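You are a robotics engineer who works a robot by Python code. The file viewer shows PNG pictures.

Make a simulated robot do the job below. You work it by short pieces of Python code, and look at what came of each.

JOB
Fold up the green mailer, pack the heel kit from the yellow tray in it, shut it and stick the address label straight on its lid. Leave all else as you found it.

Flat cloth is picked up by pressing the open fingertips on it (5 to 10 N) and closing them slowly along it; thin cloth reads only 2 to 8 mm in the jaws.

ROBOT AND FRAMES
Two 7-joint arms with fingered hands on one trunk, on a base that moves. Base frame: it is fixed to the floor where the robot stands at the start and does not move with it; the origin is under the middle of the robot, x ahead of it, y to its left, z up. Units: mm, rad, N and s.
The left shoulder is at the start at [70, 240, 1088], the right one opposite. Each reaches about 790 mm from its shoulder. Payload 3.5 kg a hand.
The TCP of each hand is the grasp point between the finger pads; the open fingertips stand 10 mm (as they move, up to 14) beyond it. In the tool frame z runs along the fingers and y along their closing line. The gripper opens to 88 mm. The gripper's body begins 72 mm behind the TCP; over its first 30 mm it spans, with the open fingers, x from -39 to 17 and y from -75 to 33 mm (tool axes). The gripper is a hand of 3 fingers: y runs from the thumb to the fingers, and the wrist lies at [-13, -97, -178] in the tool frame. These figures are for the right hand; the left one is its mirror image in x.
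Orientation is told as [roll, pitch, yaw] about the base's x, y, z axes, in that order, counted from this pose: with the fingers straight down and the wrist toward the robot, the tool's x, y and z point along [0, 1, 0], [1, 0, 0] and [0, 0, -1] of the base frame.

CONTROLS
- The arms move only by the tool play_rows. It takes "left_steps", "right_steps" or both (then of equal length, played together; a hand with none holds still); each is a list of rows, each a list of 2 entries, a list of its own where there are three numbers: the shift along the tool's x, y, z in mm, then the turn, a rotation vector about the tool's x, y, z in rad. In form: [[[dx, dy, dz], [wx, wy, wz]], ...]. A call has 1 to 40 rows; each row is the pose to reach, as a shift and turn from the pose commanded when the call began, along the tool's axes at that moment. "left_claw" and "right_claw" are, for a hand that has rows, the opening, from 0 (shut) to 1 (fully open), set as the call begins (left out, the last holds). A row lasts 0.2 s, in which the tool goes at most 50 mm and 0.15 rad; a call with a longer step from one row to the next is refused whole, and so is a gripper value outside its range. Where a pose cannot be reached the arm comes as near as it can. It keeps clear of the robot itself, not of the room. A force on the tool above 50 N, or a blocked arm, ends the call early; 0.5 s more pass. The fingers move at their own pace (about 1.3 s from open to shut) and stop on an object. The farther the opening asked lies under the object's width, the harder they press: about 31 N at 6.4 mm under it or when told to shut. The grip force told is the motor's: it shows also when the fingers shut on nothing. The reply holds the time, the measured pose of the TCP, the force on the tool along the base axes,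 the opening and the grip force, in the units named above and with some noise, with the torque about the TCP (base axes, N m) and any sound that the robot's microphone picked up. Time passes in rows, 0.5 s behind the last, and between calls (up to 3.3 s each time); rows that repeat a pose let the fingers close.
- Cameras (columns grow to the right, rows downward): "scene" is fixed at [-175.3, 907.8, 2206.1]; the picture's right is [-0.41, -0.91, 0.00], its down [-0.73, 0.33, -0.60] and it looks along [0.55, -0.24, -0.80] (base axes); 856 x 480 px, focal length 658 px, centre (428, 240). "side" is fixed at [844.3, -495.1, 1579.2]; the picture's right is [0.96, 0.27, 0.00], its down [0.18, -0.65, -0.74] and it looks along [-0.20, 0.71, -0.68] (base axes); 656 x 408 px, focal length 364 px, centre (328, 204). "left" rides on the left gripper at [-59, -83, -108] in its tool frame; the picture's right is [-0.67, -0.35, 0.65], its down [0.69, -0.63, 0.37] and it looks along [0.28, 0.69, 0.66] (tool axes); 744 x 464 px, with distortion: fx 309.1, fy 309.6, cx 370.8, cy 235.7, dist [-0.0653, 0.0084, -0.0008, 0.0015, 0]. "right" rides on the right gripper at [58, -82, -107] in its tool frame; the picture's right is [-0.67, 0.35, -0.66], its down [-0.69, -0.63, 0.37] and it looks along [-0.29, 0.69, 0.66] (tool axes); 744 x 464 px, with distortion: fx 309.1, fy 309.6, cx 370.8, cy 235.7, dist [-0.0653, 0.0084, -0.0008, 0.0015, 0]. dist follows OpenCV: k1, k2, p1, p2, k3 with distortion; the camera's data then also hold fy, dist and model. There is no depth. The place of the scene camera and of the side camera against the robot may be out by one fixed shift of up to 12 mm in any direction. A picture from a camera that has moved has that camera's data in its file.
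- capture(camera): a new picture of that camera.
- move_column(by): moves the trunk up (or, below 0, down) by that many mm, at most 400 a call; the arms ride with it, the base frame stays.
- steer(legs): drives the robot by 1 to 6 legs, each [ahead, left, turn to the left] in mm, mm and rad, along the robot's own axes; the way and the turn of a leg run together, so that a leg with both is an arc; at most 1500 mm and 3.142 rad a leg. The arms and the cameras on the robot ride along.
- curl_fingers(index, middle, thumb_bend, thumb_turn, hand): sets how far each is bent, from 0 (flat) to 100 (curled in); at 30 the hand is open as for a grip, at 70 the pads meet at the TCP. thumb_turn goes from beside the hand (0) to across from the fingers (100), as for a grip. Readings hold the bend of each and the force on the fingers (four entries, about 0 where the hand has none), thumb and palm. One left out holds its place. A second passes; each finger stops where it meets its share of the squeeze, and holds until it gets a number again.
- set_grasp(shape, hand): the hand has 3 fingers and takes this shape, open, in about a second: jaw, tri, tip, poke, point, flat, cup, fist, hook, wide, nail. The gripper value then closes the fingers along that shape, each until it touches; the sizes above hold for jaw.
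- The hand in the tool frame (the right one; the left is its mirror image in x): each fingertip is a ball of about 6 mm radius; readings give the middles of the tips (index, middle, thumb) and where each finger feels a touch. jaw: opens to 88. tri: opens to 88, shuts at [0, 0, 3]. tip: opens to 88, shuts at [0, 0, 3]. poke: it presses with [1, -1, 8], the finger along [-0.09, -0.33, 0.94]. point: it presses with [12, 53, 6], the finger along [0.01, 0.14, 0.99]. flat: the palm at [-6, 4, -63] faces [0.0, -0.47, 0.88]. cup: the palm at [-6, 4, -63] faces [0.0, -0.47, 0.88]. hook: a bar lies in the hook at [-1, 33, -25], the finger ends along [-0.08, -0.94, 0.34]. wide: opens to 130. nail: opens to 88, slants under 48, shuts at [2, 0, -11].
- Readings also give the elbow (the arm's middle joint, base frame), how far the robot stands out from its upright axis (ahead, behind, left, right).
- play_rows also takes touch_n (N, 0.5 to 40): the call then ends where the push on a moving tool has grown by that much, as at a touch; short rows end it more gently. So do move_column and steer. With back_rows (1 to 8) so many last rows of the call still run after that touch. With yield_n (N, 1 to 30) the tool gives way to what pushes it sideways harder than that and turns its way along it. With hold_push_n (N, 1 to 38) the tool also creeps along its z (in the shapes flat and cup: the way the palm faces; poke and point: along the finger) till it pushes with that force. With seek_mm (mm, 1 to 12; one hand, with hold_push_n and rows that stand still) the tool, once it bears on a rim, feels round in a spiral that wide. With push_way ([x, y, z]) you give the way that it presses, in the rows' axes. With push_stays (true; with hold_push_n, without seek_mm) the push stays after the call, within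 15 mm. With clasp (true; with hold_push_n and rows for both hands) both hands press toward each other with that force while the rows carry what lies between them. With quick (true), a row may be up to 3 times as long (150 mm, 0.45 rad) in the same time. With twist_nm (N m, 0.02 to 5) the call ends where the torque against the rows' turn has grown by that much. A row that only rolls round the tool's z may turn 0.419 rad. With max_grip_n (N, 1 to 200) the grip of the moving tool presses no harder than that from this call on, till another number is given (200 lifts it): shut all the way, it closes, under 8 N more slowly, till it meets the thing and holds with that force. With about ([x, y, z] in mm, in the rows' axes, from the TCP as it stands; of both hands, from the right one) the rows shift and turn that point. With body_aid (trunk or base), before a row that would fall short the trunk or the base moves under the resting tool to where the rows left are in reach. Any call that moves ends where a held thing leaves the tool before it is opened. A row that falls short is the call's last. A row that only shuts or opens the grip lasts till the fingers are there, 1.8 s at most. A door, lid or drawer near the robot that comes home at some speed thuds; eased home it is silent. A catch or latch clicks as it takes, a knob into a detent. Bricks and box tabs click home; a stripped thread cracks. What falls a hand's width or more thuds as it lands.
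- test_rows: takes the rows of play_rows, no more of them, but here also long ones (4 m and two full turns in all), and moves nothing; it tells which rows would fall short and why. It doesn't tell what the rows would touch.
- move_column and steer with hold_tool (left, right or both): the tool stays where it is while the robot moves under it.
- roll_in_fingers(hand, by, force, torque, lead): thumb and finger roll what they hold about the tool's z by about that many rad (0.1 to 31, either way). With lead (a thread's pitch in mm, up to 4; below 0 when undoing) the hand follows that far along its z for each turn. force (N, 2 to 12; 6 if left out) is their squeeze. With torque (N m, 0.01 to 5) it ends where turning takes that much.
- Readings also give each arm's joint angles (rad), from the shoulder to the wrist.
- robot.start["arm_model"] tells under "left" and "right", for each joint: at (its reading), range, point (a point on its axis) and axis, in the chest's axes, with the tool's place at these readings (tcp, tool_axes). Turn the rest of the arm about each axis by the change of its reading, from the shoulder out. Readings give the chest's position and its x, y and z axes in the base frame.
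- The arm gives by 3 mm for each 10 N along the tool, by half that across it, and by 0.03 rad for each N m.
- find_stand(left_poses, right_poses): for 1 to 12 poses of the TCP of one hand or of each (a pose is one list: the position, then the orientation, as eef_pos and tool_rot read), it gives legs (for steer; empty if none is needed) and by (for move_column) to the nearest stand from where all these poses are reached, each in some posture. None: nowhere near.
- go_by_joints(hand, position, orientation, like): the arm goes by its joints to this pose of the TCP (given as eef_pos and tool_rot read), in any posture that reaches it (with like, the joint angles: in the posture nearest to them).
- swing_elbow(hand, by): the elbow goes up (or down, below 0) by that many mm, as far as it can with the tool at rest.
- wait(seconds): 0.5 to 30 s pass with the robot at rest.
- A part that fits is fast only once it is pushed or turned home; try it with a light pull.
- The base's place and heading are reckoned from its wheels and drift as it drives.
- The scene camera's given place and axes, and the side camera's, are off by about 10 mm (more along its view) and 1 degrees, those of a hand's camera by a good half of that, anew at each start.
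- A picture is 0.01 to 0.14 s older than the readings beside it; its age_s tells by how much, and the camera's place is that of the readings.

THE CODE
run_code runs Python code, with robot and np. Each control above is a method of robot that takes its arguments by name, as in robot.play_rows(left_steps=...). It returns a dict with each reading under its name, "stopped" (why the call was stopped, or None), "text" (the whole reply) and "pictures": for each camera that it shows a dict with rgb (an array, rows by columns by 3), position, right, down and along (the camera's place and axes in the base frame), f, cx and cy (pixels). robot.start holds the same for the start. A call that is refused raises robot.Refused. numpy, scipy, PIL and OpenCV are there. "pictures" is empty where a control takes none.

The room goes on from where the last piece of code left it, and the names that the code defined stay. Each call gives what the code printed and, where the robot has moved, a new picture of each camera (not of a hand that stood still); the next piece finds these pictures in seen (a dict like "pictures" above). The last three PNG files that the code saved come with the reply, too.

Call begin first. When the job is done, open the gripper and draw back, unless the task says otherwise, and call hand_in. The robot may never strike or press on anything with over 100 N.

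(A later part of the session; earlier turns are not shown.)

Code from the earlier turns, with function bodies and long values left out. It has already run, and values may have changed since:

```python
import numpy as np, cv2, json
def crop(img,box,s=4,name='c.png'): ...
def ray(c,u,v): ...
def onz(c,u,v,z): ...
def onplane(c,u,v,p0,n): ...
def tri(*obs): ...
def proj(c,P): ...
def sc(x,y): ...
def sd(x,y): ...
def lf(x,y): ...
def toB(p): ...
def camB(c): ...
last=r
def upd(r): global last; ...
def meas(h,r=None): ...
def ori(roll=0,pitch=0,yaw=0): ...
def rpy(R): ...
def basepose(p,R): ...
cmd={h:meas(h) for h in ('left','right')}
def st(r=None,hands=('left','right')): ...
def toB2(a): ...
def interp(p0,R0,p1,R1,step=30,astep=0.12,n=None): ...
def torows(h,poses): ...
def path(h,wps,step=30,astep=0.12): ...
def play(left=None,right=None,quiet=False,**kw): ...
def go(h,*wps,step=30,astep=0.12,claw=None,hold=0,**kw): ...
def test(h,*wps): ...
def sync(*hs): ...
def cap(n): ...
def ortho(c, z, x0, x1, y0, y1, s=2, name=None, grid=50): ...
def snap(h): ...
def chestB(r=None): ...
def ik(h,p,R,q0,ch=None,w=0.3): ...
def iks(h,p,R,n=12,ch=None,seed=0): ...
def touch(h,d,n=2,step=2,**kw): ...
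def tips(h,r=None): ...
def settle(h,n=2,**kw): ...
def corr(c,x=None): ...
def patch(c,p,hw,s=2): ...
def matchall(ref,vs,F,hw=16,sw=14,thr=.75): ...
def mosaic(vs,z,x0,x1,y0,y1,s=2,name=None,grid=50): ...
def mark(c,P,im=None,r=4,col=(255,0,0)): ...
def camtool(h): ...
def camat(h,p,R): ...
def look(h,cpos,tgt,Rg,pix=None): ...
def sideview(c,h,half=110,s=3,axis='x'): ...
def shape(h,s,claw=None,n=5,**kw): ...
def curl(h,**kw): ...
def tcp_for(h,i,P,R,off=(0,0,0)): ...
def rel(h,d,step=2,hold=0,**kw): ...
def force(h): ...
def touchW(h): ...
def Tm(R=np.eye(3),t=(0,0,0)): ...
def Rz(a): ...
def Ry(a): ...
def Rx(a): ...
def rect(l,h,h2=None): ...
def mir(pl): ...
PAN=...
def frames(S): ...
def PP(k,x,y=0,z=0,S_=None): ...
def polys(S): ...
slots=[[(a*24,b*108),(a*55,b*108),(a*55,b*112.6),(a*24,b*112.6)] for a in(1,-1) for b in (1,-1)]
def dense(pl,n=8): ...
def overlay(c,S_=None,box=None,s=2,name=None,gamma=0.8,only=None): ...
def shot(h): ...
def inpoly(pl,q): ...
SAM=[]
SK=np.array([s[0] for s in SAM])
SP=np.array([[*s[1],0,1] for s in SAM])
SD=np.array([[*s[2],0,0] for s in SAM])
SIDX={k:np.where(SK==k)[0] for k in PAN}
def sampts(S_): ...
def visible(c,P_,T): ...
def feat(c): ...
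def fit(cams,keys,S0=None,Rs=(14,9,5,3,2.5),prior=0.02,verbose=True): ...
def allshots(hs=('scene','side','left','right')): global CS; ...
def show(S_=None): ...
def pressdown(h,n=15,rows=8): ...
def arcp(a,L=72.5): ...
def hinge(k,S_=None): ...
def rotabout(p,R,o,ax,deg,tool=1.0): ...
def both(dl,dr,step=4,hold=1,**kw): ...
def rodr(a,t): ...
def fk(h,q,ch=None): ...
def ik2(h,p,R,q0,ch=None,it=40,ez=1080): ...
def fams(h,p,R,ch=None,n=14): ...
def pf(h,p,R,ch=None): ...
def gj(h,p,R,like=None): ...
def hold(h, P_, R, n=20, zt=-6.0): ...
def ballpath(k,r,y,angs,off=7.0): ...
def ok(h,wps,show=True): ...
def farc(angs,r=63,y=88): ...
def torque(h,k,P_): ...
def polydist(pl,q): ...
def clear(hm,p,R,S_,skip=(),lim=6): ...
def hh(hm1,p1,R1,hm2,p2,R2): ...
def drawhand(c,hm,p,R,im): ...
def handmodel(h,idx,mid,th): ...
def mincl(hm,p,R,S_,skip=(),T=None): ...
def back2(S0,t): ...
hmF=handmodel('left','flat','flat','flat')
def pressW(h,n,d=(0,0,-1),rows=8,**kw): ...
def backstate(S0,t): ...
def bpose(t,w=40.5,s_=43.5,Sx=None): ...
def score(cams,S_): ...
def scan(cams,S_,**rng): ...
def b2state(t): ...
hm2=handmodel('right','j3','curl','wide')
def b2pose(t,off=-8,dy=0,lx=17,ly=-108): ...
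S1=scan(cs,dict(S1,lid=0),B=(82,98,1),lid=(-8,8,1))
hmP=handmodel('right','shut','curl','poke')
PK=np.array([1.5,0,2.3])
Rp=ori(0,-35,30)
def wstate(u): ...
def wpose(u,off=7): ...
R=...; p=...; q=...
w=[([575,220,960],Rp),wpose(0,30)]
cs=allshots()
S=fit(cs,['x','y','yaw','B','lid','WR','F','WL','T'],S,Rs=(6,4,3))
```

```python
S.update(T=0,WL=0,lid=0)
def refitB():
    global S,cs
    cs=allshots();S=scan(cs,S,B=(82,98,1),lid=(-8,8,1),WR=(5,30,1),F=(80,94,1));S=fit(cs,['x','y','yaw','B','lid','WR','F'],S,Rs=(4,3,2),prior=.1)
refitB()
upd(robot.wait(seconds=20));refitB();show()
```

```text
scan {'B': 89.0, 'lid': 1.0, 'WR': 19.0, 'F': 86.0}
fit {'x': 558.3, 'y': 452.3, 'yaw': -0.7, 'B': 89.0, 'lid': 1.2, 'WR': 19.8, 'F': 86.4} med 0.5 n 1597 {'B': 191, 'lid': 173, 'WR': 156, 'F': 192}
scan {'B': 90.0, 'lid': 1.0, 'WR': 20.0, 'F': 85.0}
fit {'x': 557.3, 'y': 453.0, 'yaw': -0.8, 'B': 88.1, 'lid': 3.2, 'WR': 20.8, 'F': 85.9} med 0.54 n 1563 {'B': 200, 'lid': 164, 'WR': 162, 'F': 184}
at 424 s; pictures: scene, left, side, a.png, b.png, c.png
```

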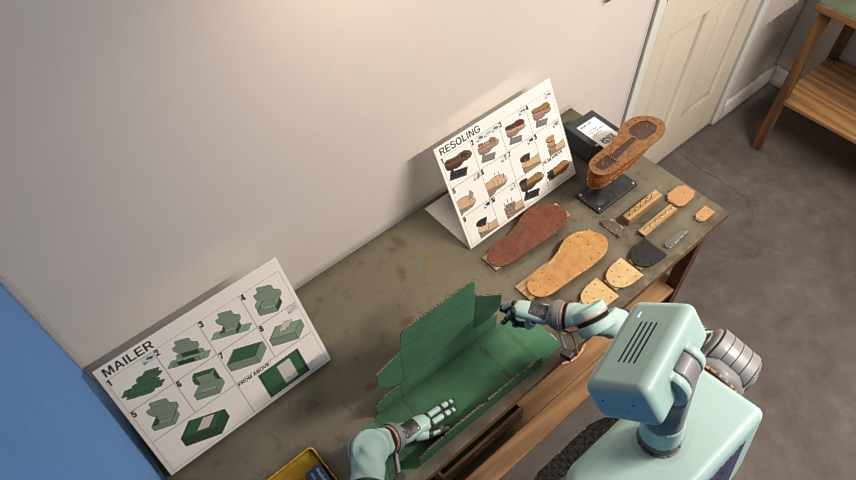

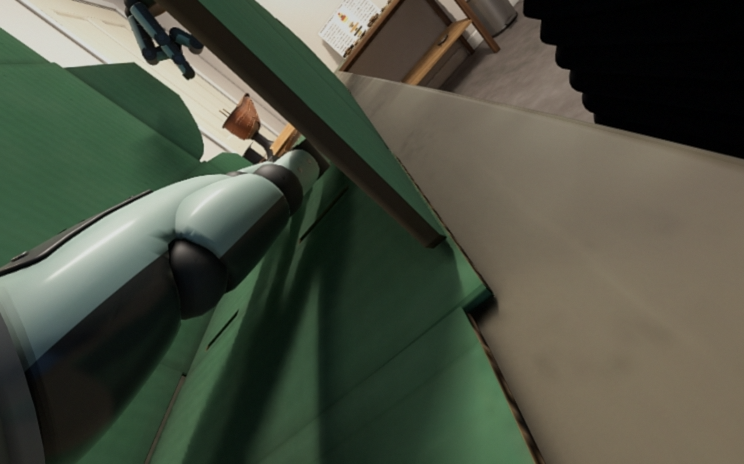

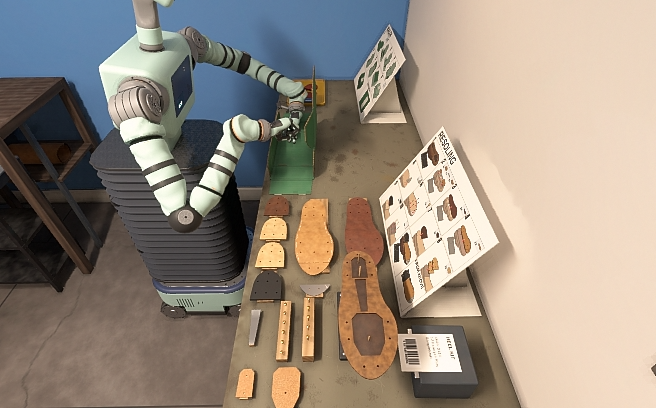

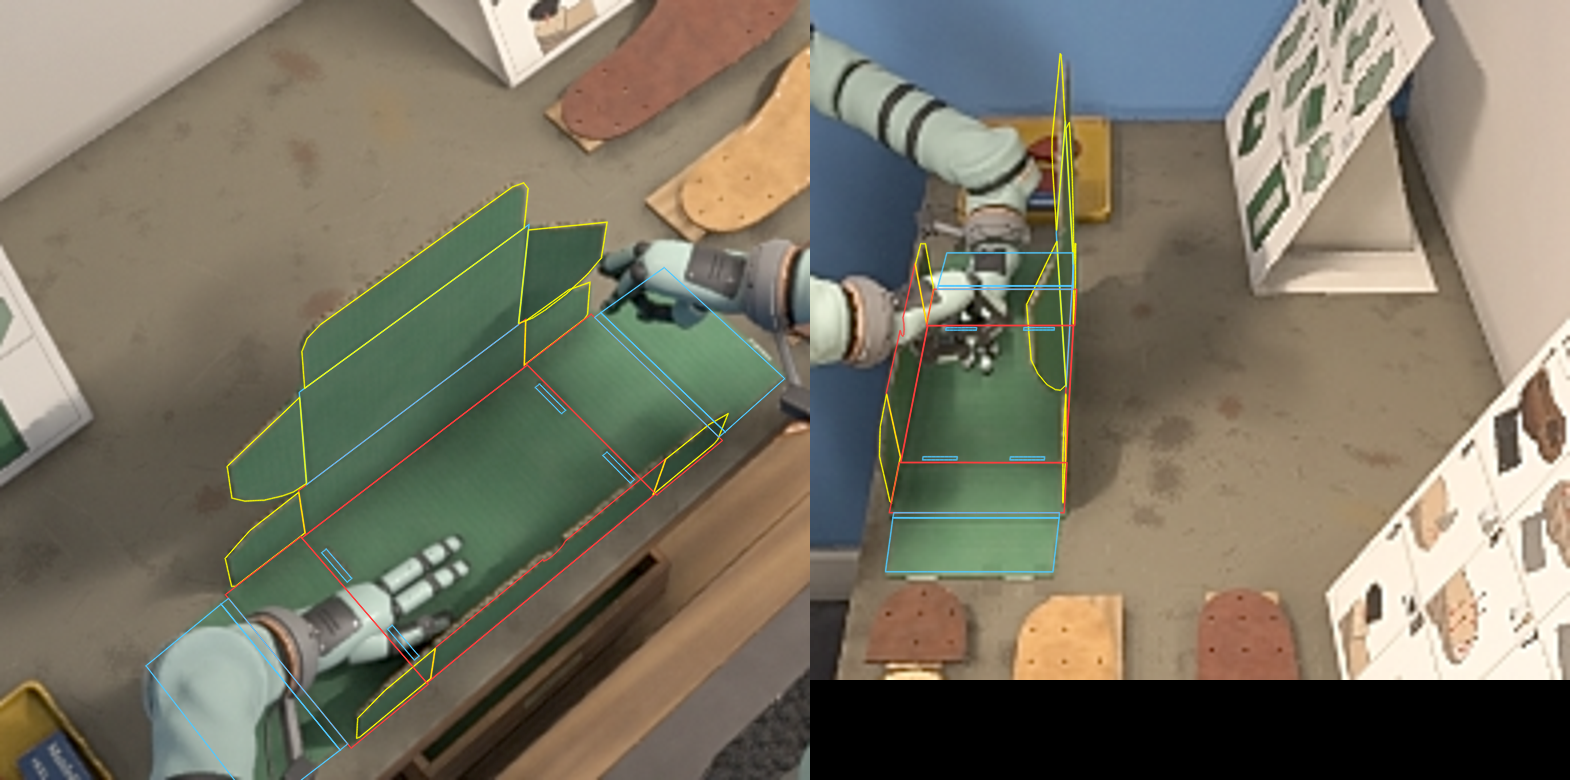

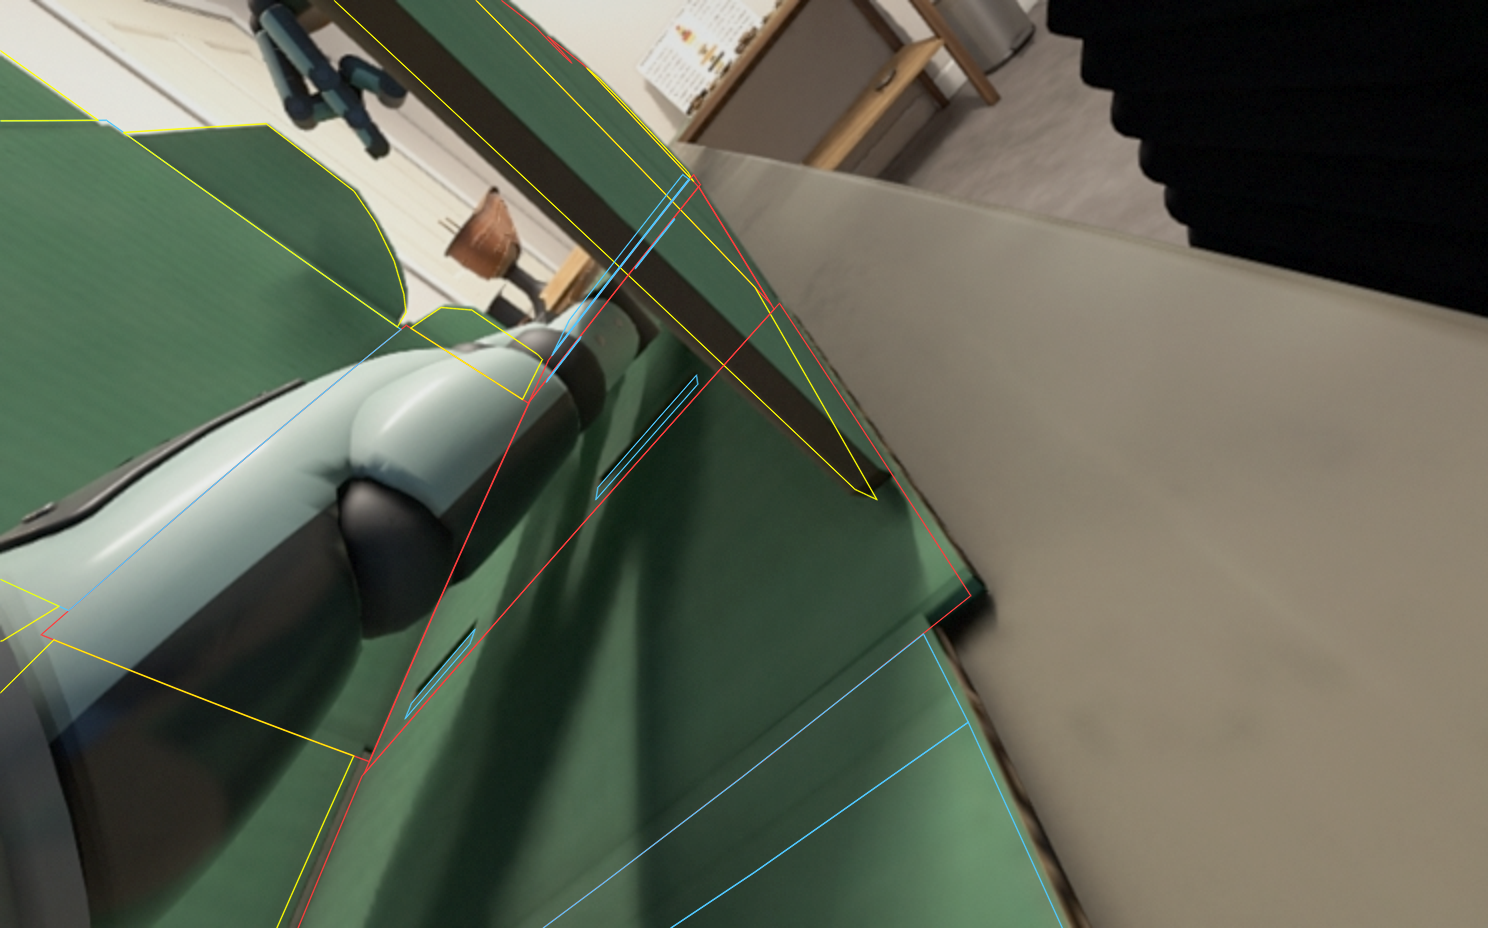

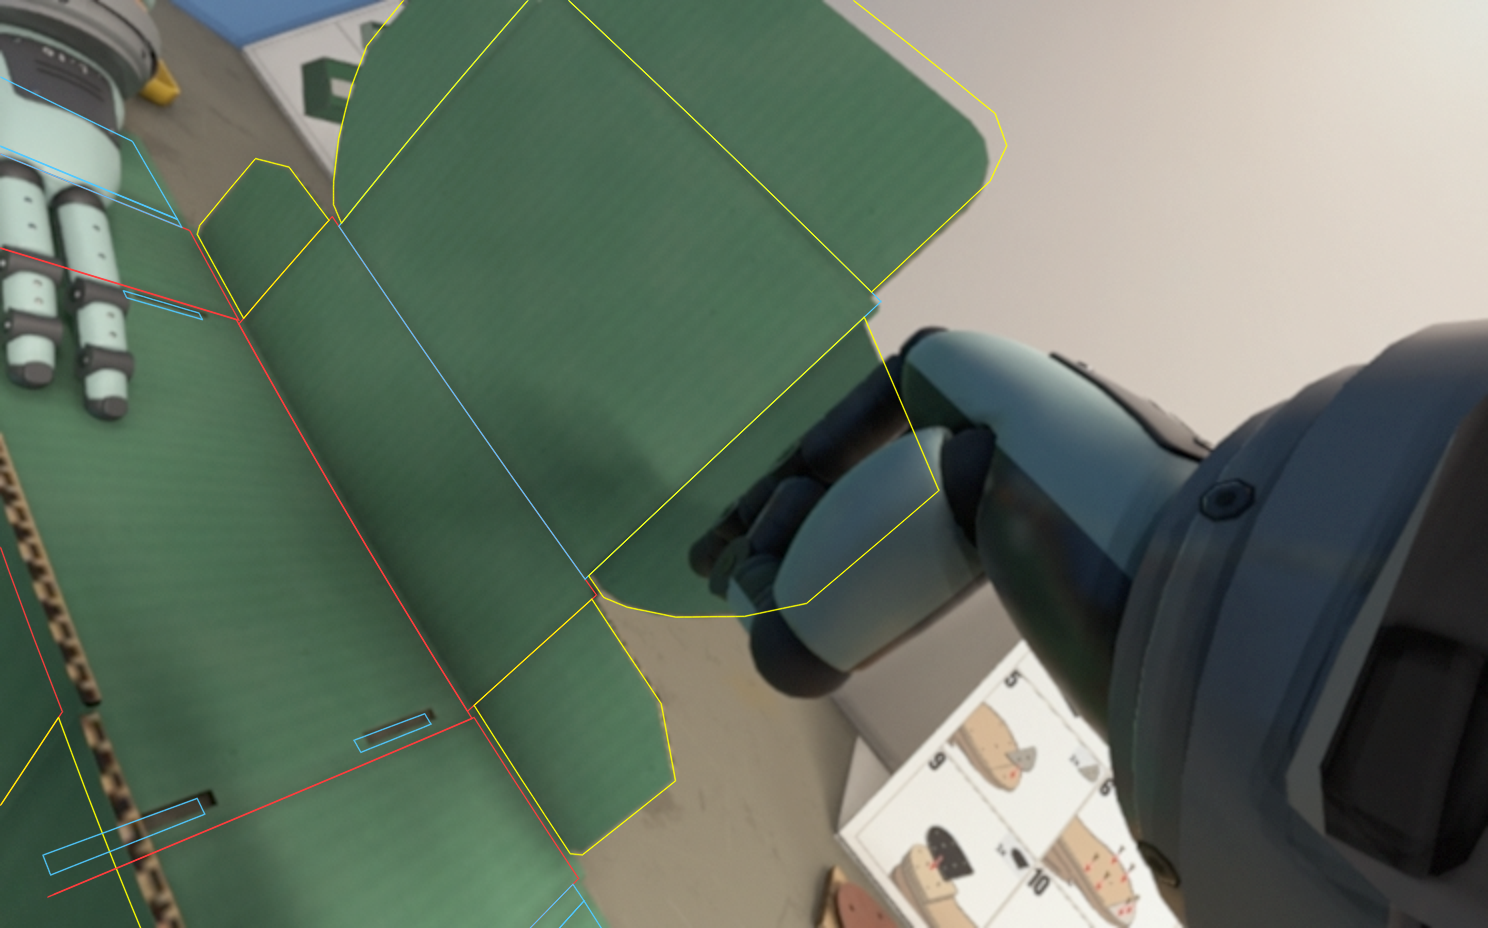

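```python
S.update(x=558.2,y=452.2,B=89.8,lid=0.5,F=89,WR=20)
def wstate(u): return dict(S,B=S['B']-22*u,lid=S['lid']-10*u,WR=S['WR']-50*u)
def wpose(u,off=7):
    R=ori(0,-35-15*min(max(u,0)*2,1),30-20*min(max(u,0)*2,1));return PP('WR',51,66,off,wstate(max(u,0)))-R@PK,R
assert ok('right',[wpose(u) for u in (0,.3,.6,1,1.2)])
sync('right');go('right',wpose(0,14),step=8,quiet=True)
for u0 in (0,.4):
    play(right=[wpose(u) for u in np.linspace(u0,u0+.4,9)]+[wpose(u0+.4)]*3,quiet=True);print(force('right'),last['right_finger forces'])
    cs=allshots();S1=scan(cs,wstate(u0+.4),B=(60,92,1),lid=(-20,5,1),WR=(-40,20,1));S1=fit(cs,['B','lid','WR'],S1,Rs=(6,4,3),prior=.1)
show(S1)
```

```text
[ 0.6  0.7 -0.9] [0.1, 0.0, 0.1, 0.0, 0.0, 0.0]
scan {'B': 76.0, 'lid': -3.0, 'WR': 10.0}
fit {'B': 74.5, 'lid': -1.7, 'WR': 13.7} med 0.6 n 1498 {'B': 141, 'lid': 160, 'WR': 165}
[-0.1  0.8  0. ] [0.4, 0.0, 0.0, 0.1, 0.0, 0.0]
scan {'B': 61.0, 'lid': -7.0, 'WR': 10.0}
fit {'B': 57.9, 'lid': -3.2, 'WR': 12.6} med 0.52 n 1445 {'B': 106, 'lid': 146, 'WR': 159}
at 431 s; pictures: scene, right, side, a.png, b.png, c.png
```

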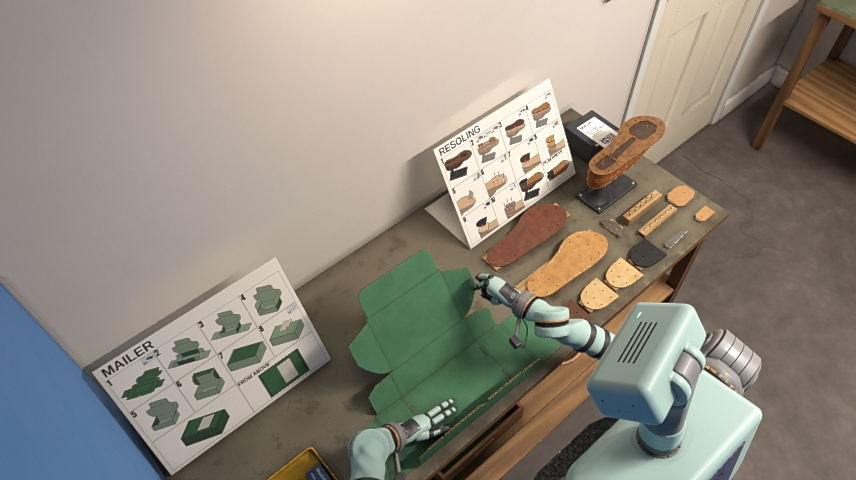

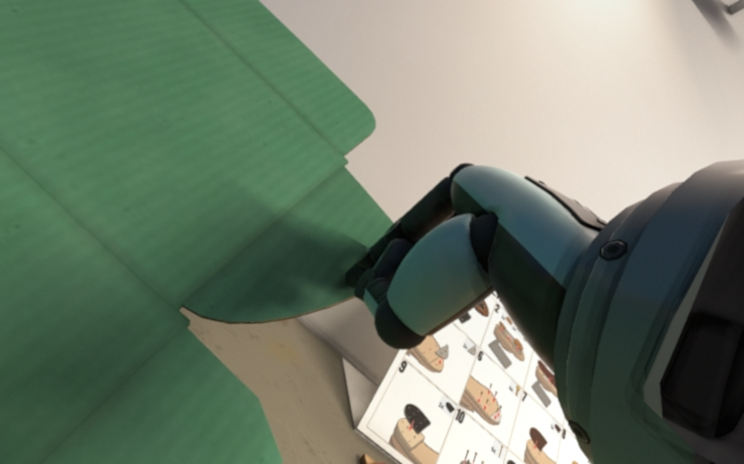

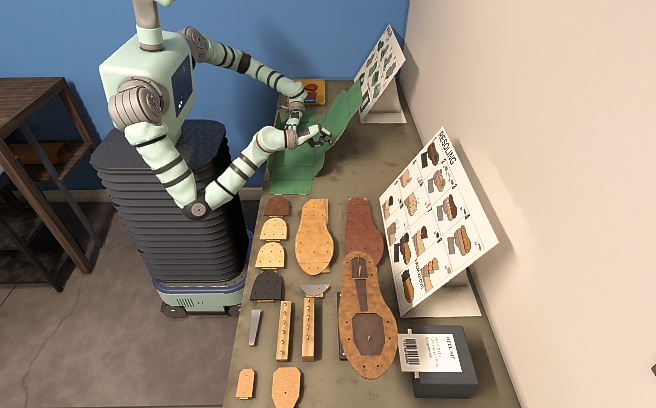

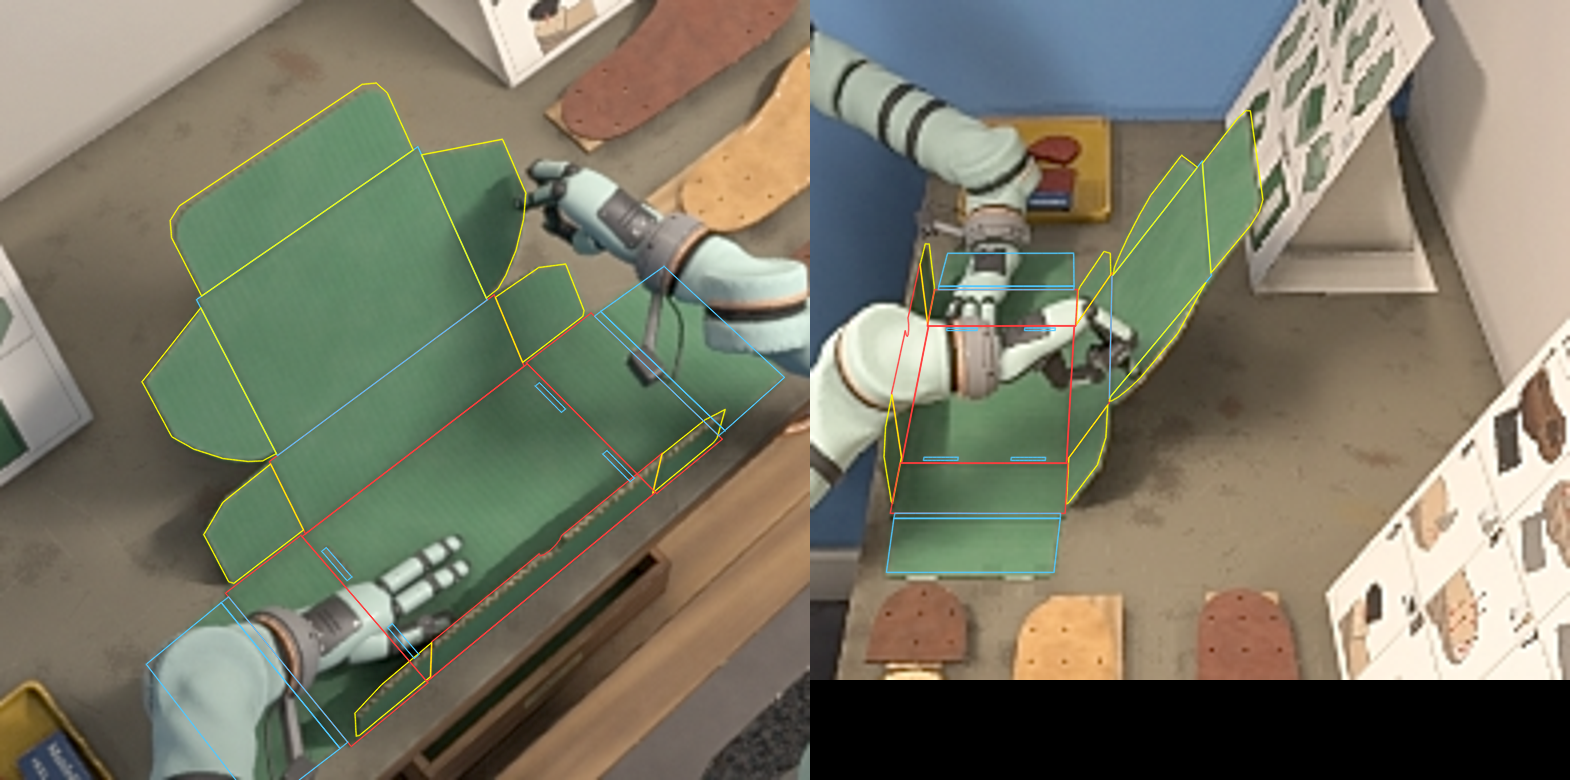

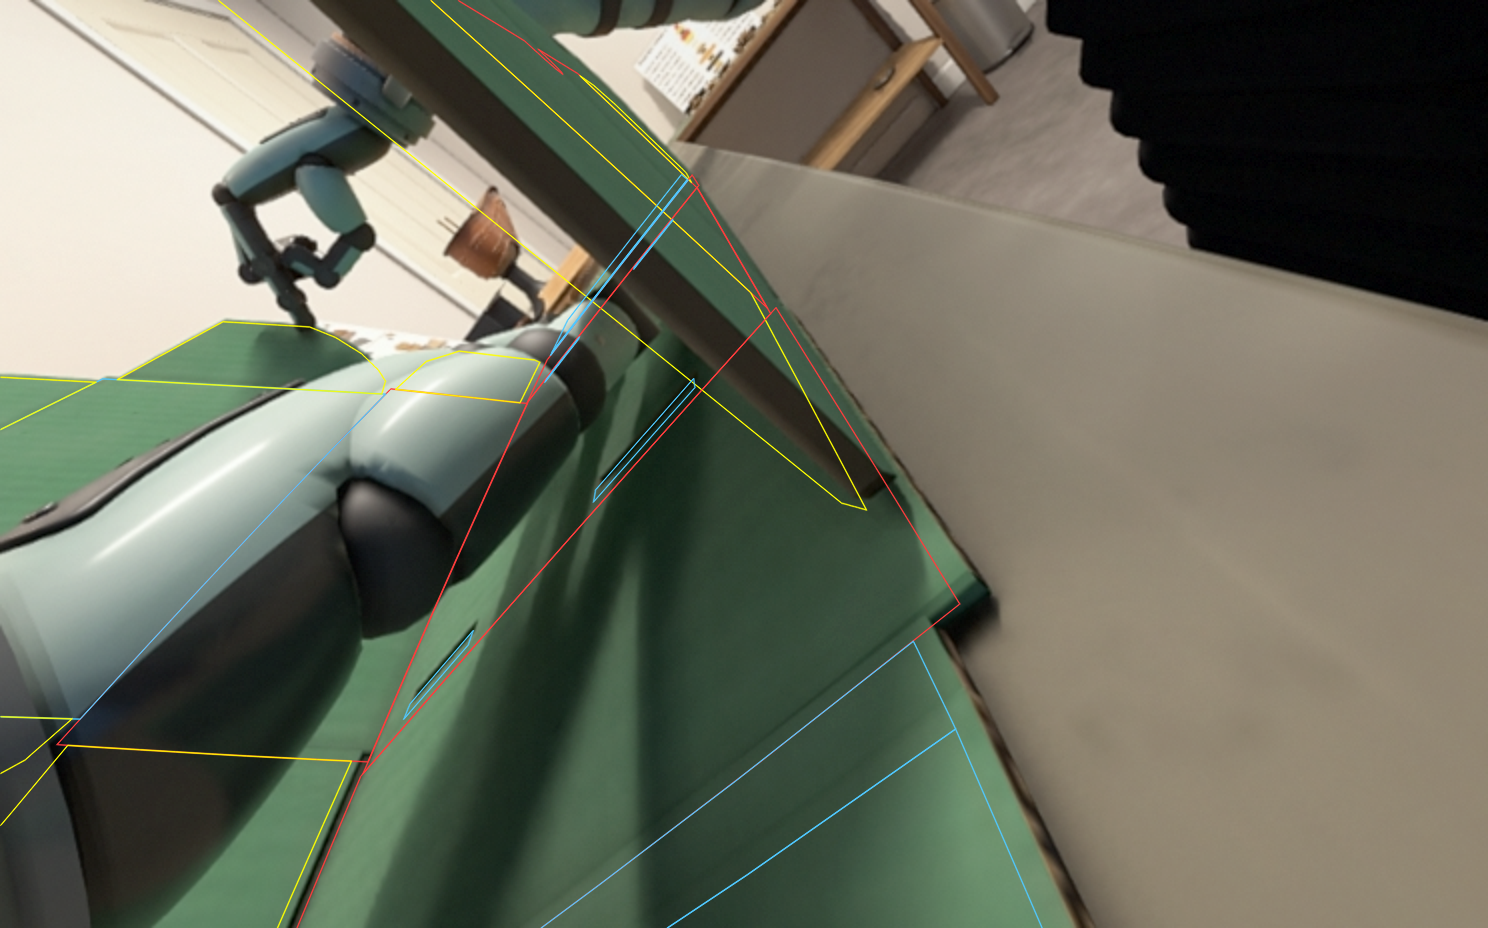

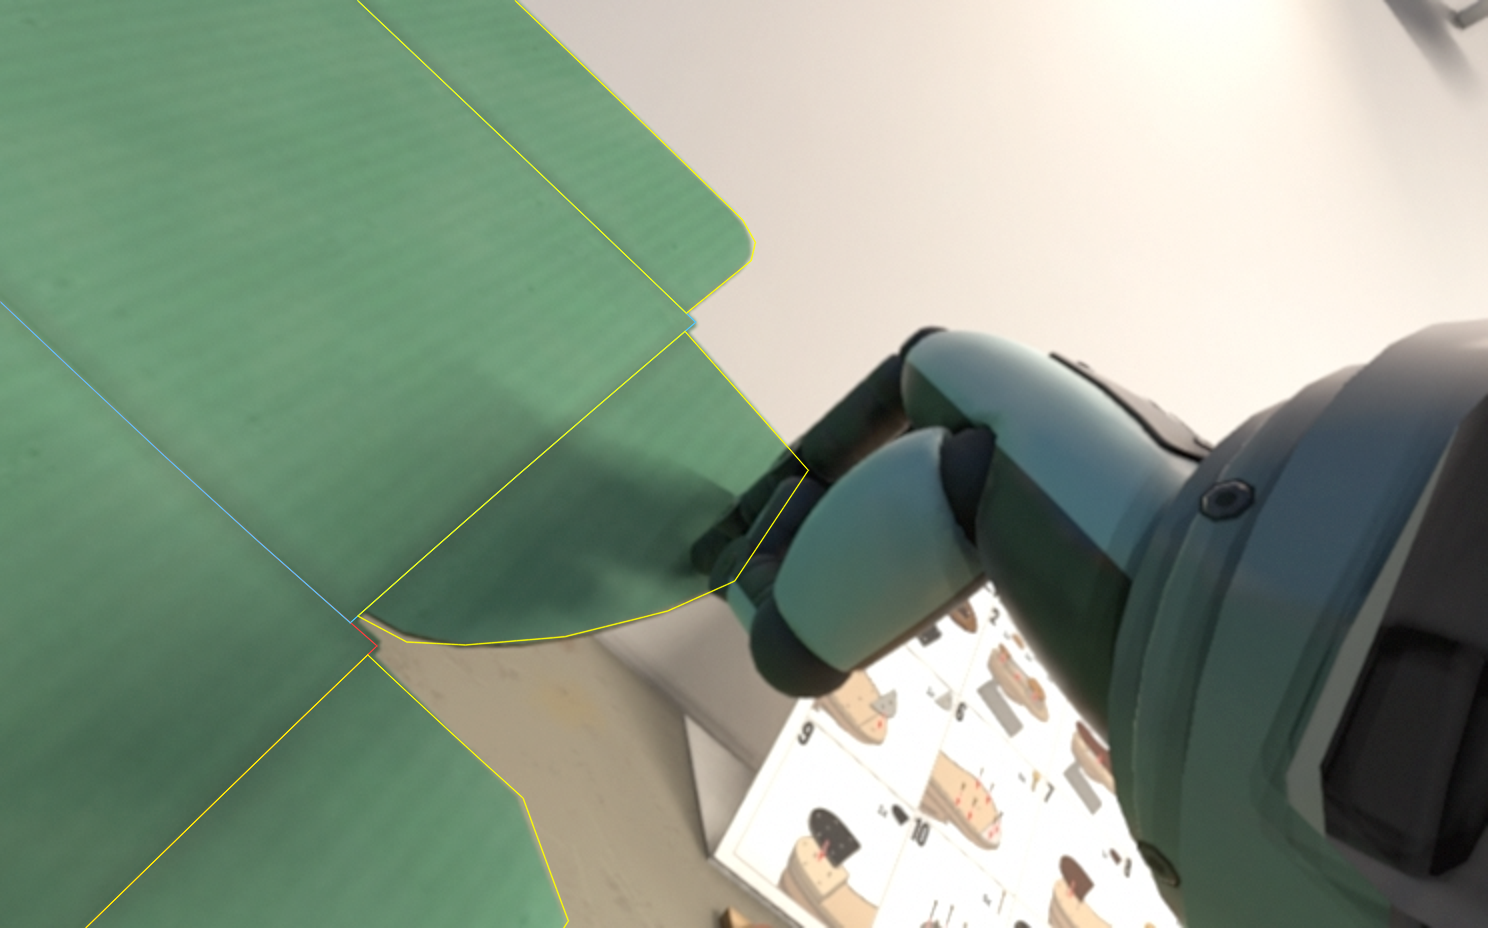

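```python
play(right=[wpose(u) for u in np.linspace(.8,0,14)]+[wpose(0,20)],quiet=True)
go('right',([575,220,960],Rp),hold=3,quiet=True)
cs=allshots();S1=scan(cs,S1,B=(55,92,1),lid=(-8,5,1),WR=(0,25,1));S1=fit(cs,['x','y','yaw','B','lid','WR'],S1,Rs=(6,4,3),prior=.1);S=S1
```

```text
scan {'B': 68.0, 'lid': -4.0, 'WR': 15.0}
fit {'x': 557.6, 'y': 452.5, 'yaw': -1.1, 'B': 65.5, 'lid': -1.2, 'WR': 16.8} med 0.52 n 1715 {'B': 160, 'lid': 181, 'WR': 180}
at 436 s; pictures: scene, right, side
```

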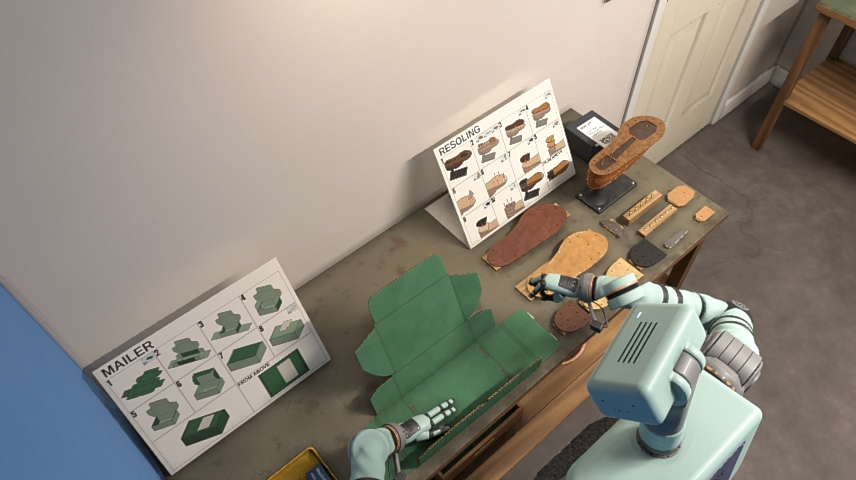

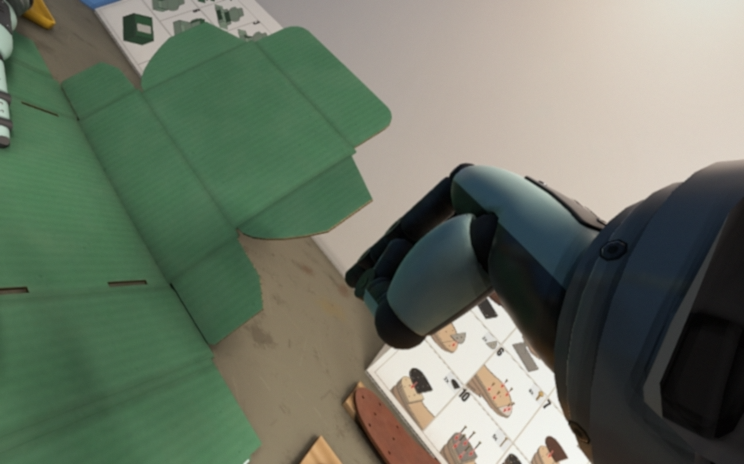

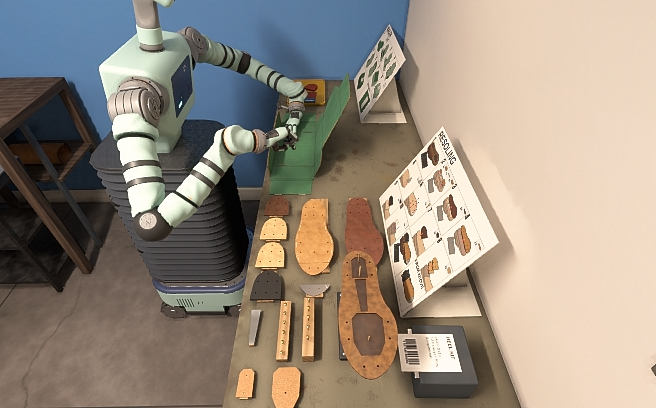

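```python
S.update(B=66.8,lid=-2.6,WR=16,x=558,yaw=-0.9)
shape('right','jaw',0.4)
hmJ=handmodel('right','half','half','half')
def wingpose(k,ang,w=36,s_=110,up=0,S_=None):
    T=frames(dict(S_ or S,**{k:ang}))[k];sg=1 if k=='WR' else -1
    z=-T[:3,1]*sg;y=-T[:3,2];R=np.array([np.cross(y,z),y,z]).T
    return (T@np.array([w,sg*(s_+up),-1,1]))[:3],R
for ang,up in ((16,60),(16,0),(-12,0)):
    p,R=wingpose('WR',ang,up=up);print(p,rpy(R),clear(hmJ,p,R,dict(S,WR=ang),lim=10))
w=[([620,230,1060],ori(0,0,0)),wingpose('WR',16,up=65)]
print(min(mincl(hmJ,p,R,S) for p,R in path('right',w)))
assert ok('right',w+[wingpose('WR',16),wingpose('WR',-14)])
go('right',*w,hold=2);cs=allshots();S=fit(cs,['x','y','yaw','B','lid','WR'],S,Rs=(4,3),prior=.1)
sync('right');go('right',wingpose('WR',S['WR']),step=10,hold=1,touch_n=2)
c=shot('right');overlay(c,S,None,2,'a.png')
```

```text
[ 724.8  309.3 1026.7] [ -7.6  24.7 -18.6] {}
[698.7 309.7 972.7] [ -7.6  24.7 -18.6] {}
[714.4 309.3 965.1] [ 5.7 25.2 12.4] {}
39.78382961985346
t=443.1 stopped=None robotB [110.  397.7  -0.1] out [677.0, 249.0, 541.0, 320.0] trunk [-205.0, 250.0]
  right p [ 724.5  305.7 1030.1] rpy [ -7.6  24.5 -18.7] F [-0.1  0.8 -0.2] open 33.5 gf 0.0 ff [0.0, 0.0, 0.0, 0.0, 0.1, 0.1] elb [ 496.2  148.  1155.1]
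  >> right joints allow a turn about the tool's z of: [0.524, -1.396]
fit {'x': 557.3, 'y': 452.2, 'yaw': -0.7, 'B': 66.5, 'lid': -2.0, 'WR': 16.0} med 0.5 n 1624 {'B': 150, 'lid': 172, 'WR': 174}
t=446.3 stopped=None robotB [110.  397.7  -0.1] out [650.0, 249.0, 541.0, 345.0] trunk [-205.0, 250.0]
  right p [697.4 311.5 974.2] rpy [ -7.4  24.9 -18. ] F [-0.5  0.   0.1] open 33.5 gf 0.0 ff [0.1, 0.0, 0.0, 0.1, 0.1, 0.1] elb [ 493.6  123.3 1114.9]
  >> right joints allow a turn about the tool's z of: [0.873, -1.745]
at 446 s; pictures: scene, right, left, side, a.png
```

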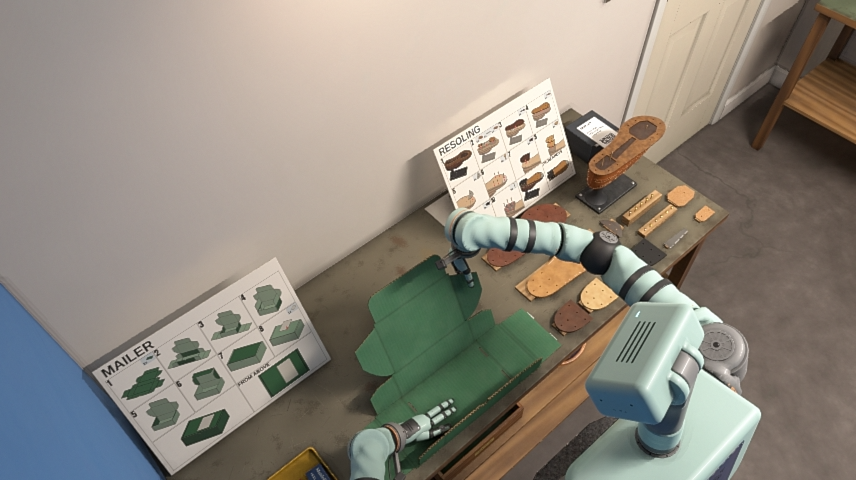

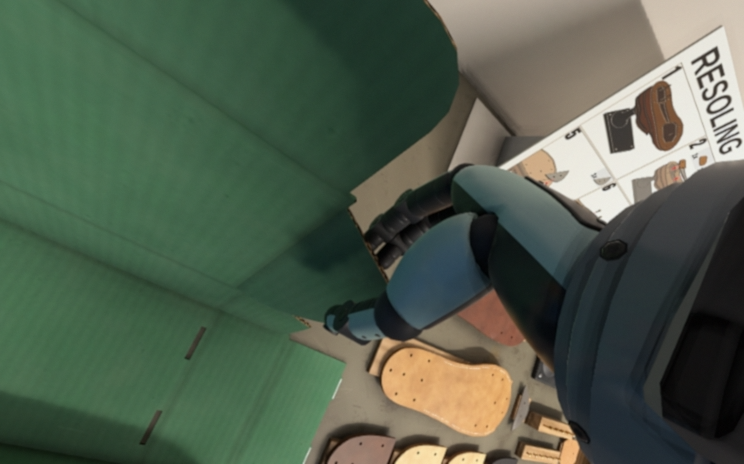

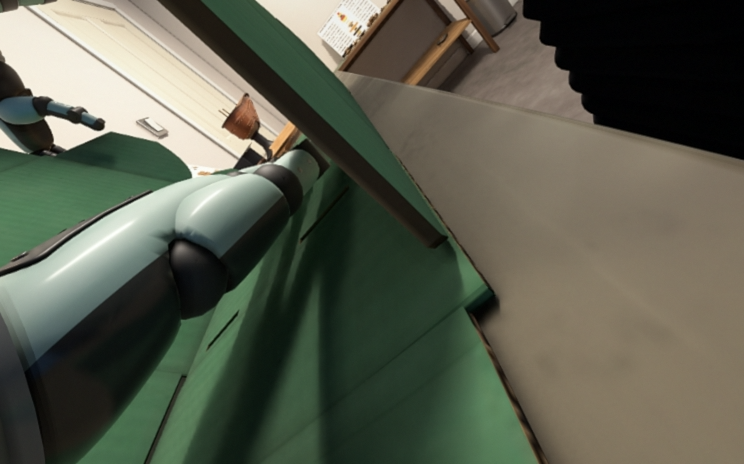

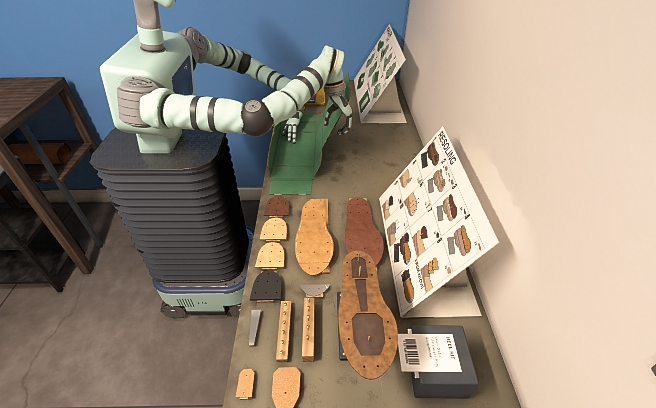

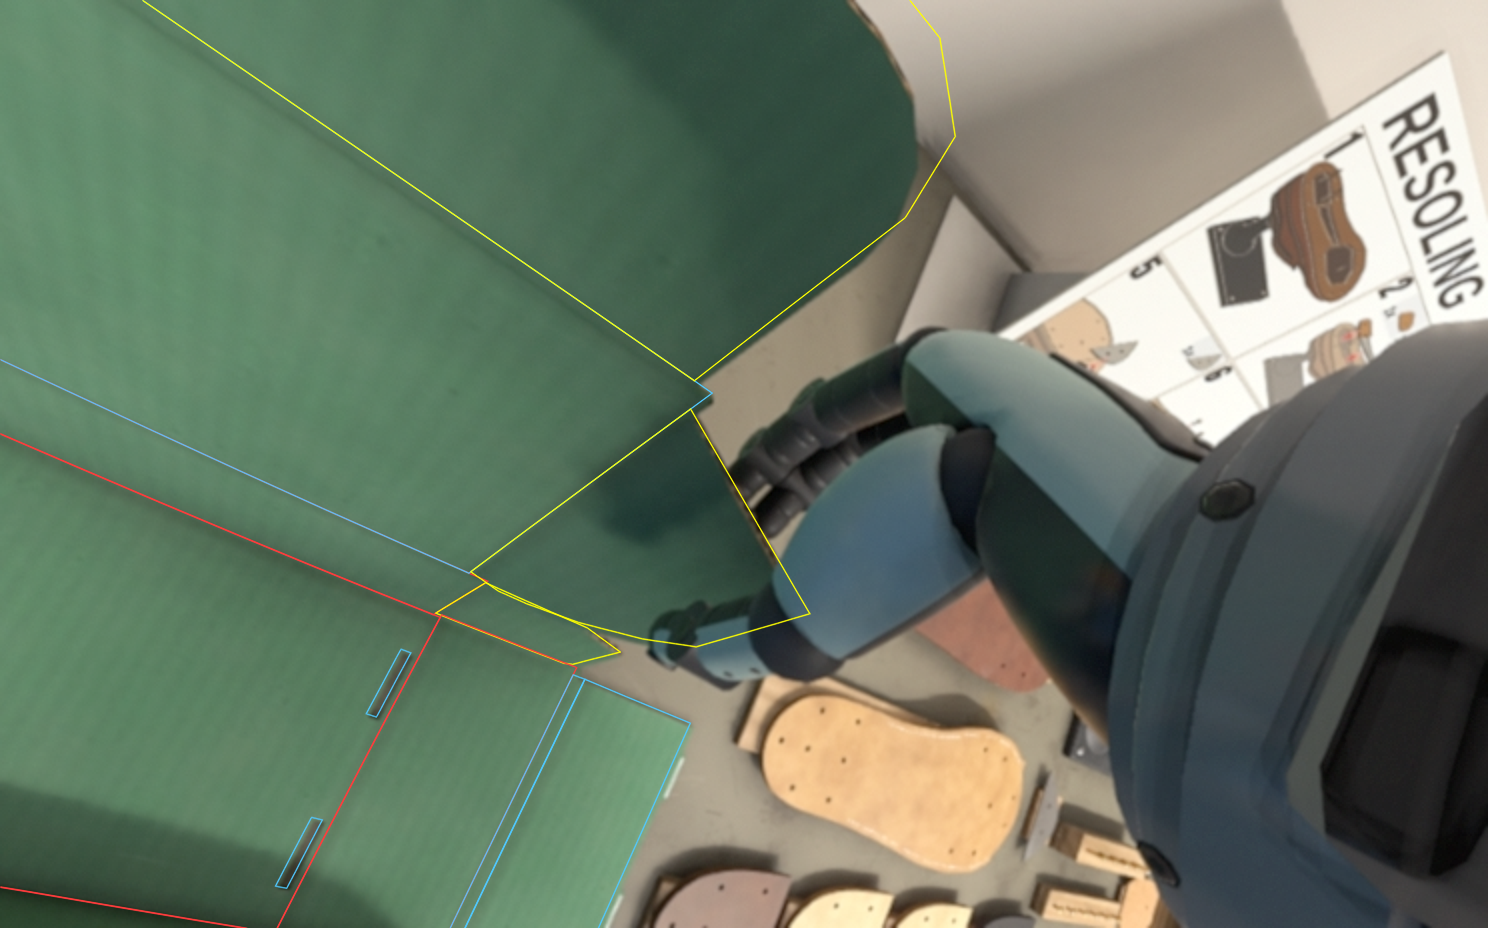

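```python
def rebuild():
    global SAM,SK,SP,SD,SIDX
    SAM=[]
    for k,(par,o,d,pl) in PAN.items():
        lists=[pl]+(slots if k=='base' else [])
        for li,pl_ in enumerate(lists):
            pl_=np.array(pl_,float)
            for i in range(len(pl_)):
                a,b=pl_[i],pl_[(i+1)%len(pl_)];L=np.linalg.norm(b-a)
                if L<8 or (k=='base' and li==0): continue
                n=max(1,int(L/7))
                for t in (np.arange(n)+.5)/n: SAM.append((k,a+(b-a)*t,(b-a)/L))
    SK=np.array([s[0] for s in SAM]);SP=np.array([[*s[1],0,1] for s in SAM]);SD=np.array([[*s[2],0,0] for s in SAM]);SIDX={k:np.where(SK==k)[0] for k in PAN}
PAN['T']=('lid',(146.5,0),0,[(0,-101),(49,-101),(61.5,-96),(66.8,-84),(66.8,84),(61.5,96),(49,101),(0,101)]);rebuild()
settle('right',5,right_claw=0.0,max_grip_n=16);print(last['right_finger forces'])
play(right=[wingpose('WR',a) for a in np.linspace(16,-14,9)[1:]]+[wingpose('WR',-14)]*2,quiet=True);print(force('right'),last['right_ft_torque'],last['right_finger forces'])
cs=allshots();S1=scan(cs,S,WR=(-25,20,1));S1=fit(cs,['B','lid','WR'],S1,Rs=(4,3),prior=.1)
play(right=[wingpose('WR',a) for a in (-10,-6,-4,-4)],quiet=True)
settle('right',4,right_claw=0.4);go('right',wingpose('WR',-4,up=65),step=15,hold=3,quiet=True)
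cs=allshots();S1=scan(cs,S,WR=(-25,20,1),B=(60,75,1),lid=(-8,4,1));S=fit(cs,['B','lid','WR'],S1,Rs=(4,3),prior=.1)
```

```text
[11.5, 4.8, 0.0, 0.0, 15.7, 0.0]
[-0.7 -3.3  0.2] [-0.07, -0.03, -0.05] [13.9, 2.8, 0.0, 0.0, 16.1, 0.0]
scan {'WR': -5.0}
fit {'B': 63.6, 'lid': 2.2, 'WR': -2.3} med 0.6 n 1169 {'B': 97, 'lid': 56, 'WR': 100}
scan {'WR': 12.0, 'B': 66.0, 'lid': -1.0}
fit {'B': 65.2, 'lid': -0.1, 'WR': 13.0} med 0.59 n 1603 {'B': 157, 'lid': 151, 'WR': 158}
at 456 s; pictures: scene, right, left, side
```

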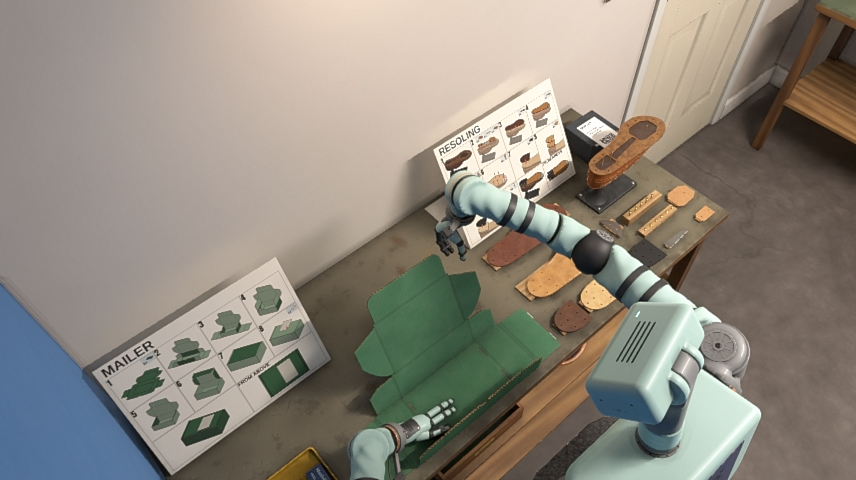

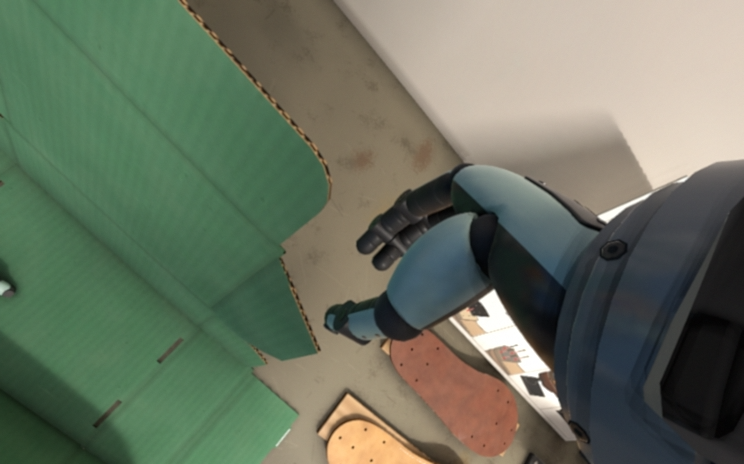

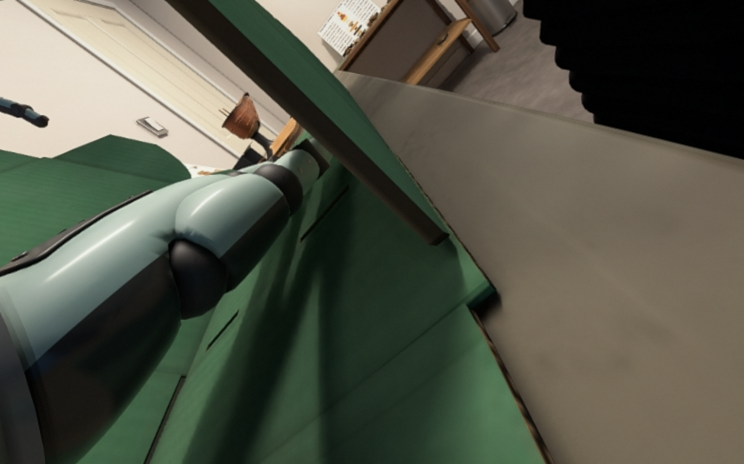

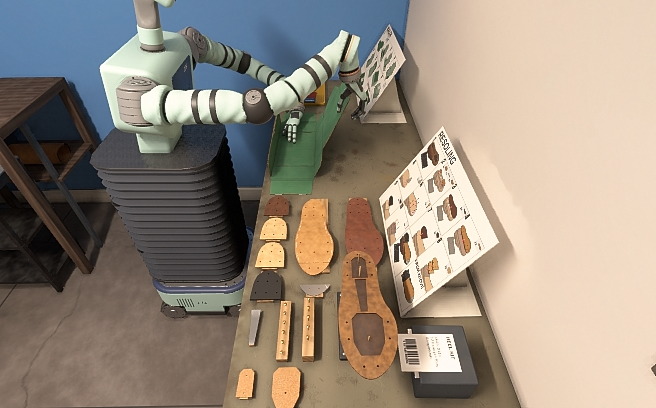

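```python
S.update(B=66,lid=-1.3,WR=12.5)
def resetwing(a0,a1):
    global S,cs
    go('right',wingpose('WR',a0,up=65),hold=1,quiet=True);sync('right');go('right',wingpose('WR',a0),step=12,hold=1,touch_n=2.5,quiet=True)
    settle('right',5,right_claw=0.0,max_grip_n=24)
    play(right=[wingpose('WR',a) for a in np.linspace(a0,a1,12)[1:]]+[wingpose('WR',a1)]*2,quiet=True);print(force('right'),last['right_ft_torque'],last['right_finger forces'])
    cs=allshots();S1=scan(cs,S,WR=(-35,20,1));S1=fit(cs,['B','lid','WR'],S1,Rs=(4,3),prior=.1)
    play(right=[wingpose('WR',a) for a in np.linspace(a1,-6,6)],quiet=True)
    settle('right',4,right_claw=0.4);go('right',wingpose('WR',-4,up=65),step=15,hold=3,quiet=True)
    cs=allshots();S1=scan(cs,S,WR=(-25,20,1),B=(58,75,1),lid=(-8,4,1));S=fit(cs,['B','lid','WR'],S1,Rs=(4,3),prior=.1)
assert ok('right',[wingpose('WR',12),wingpose('WR',-32)])
resetwing(12.5,-31)
```

```text
[ 0.6 -3.2  0.8] [0.01, -0.07, -0.04] [18.5, 5.1, 0.0, 0.1, 24.5, 0.0]
scan {'WR': -24.0}
fit {'B': 65.5, 'lid': -1.0, 'WR': -22.9} med 0.62 n 1285 {'B': 116, 'lid': 89, 'WR': 113}
scan {'WR': -4.0, 'B': 66.0, 'lid': 0.0}
fit {'B': 64.9, 'lid': 1.3, 'WR': -4.5} med 0.6 n 1429 {'B': 135, 'lid': 100, 'WR': 119}
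at 473 s; pictures: scene, left, side
```

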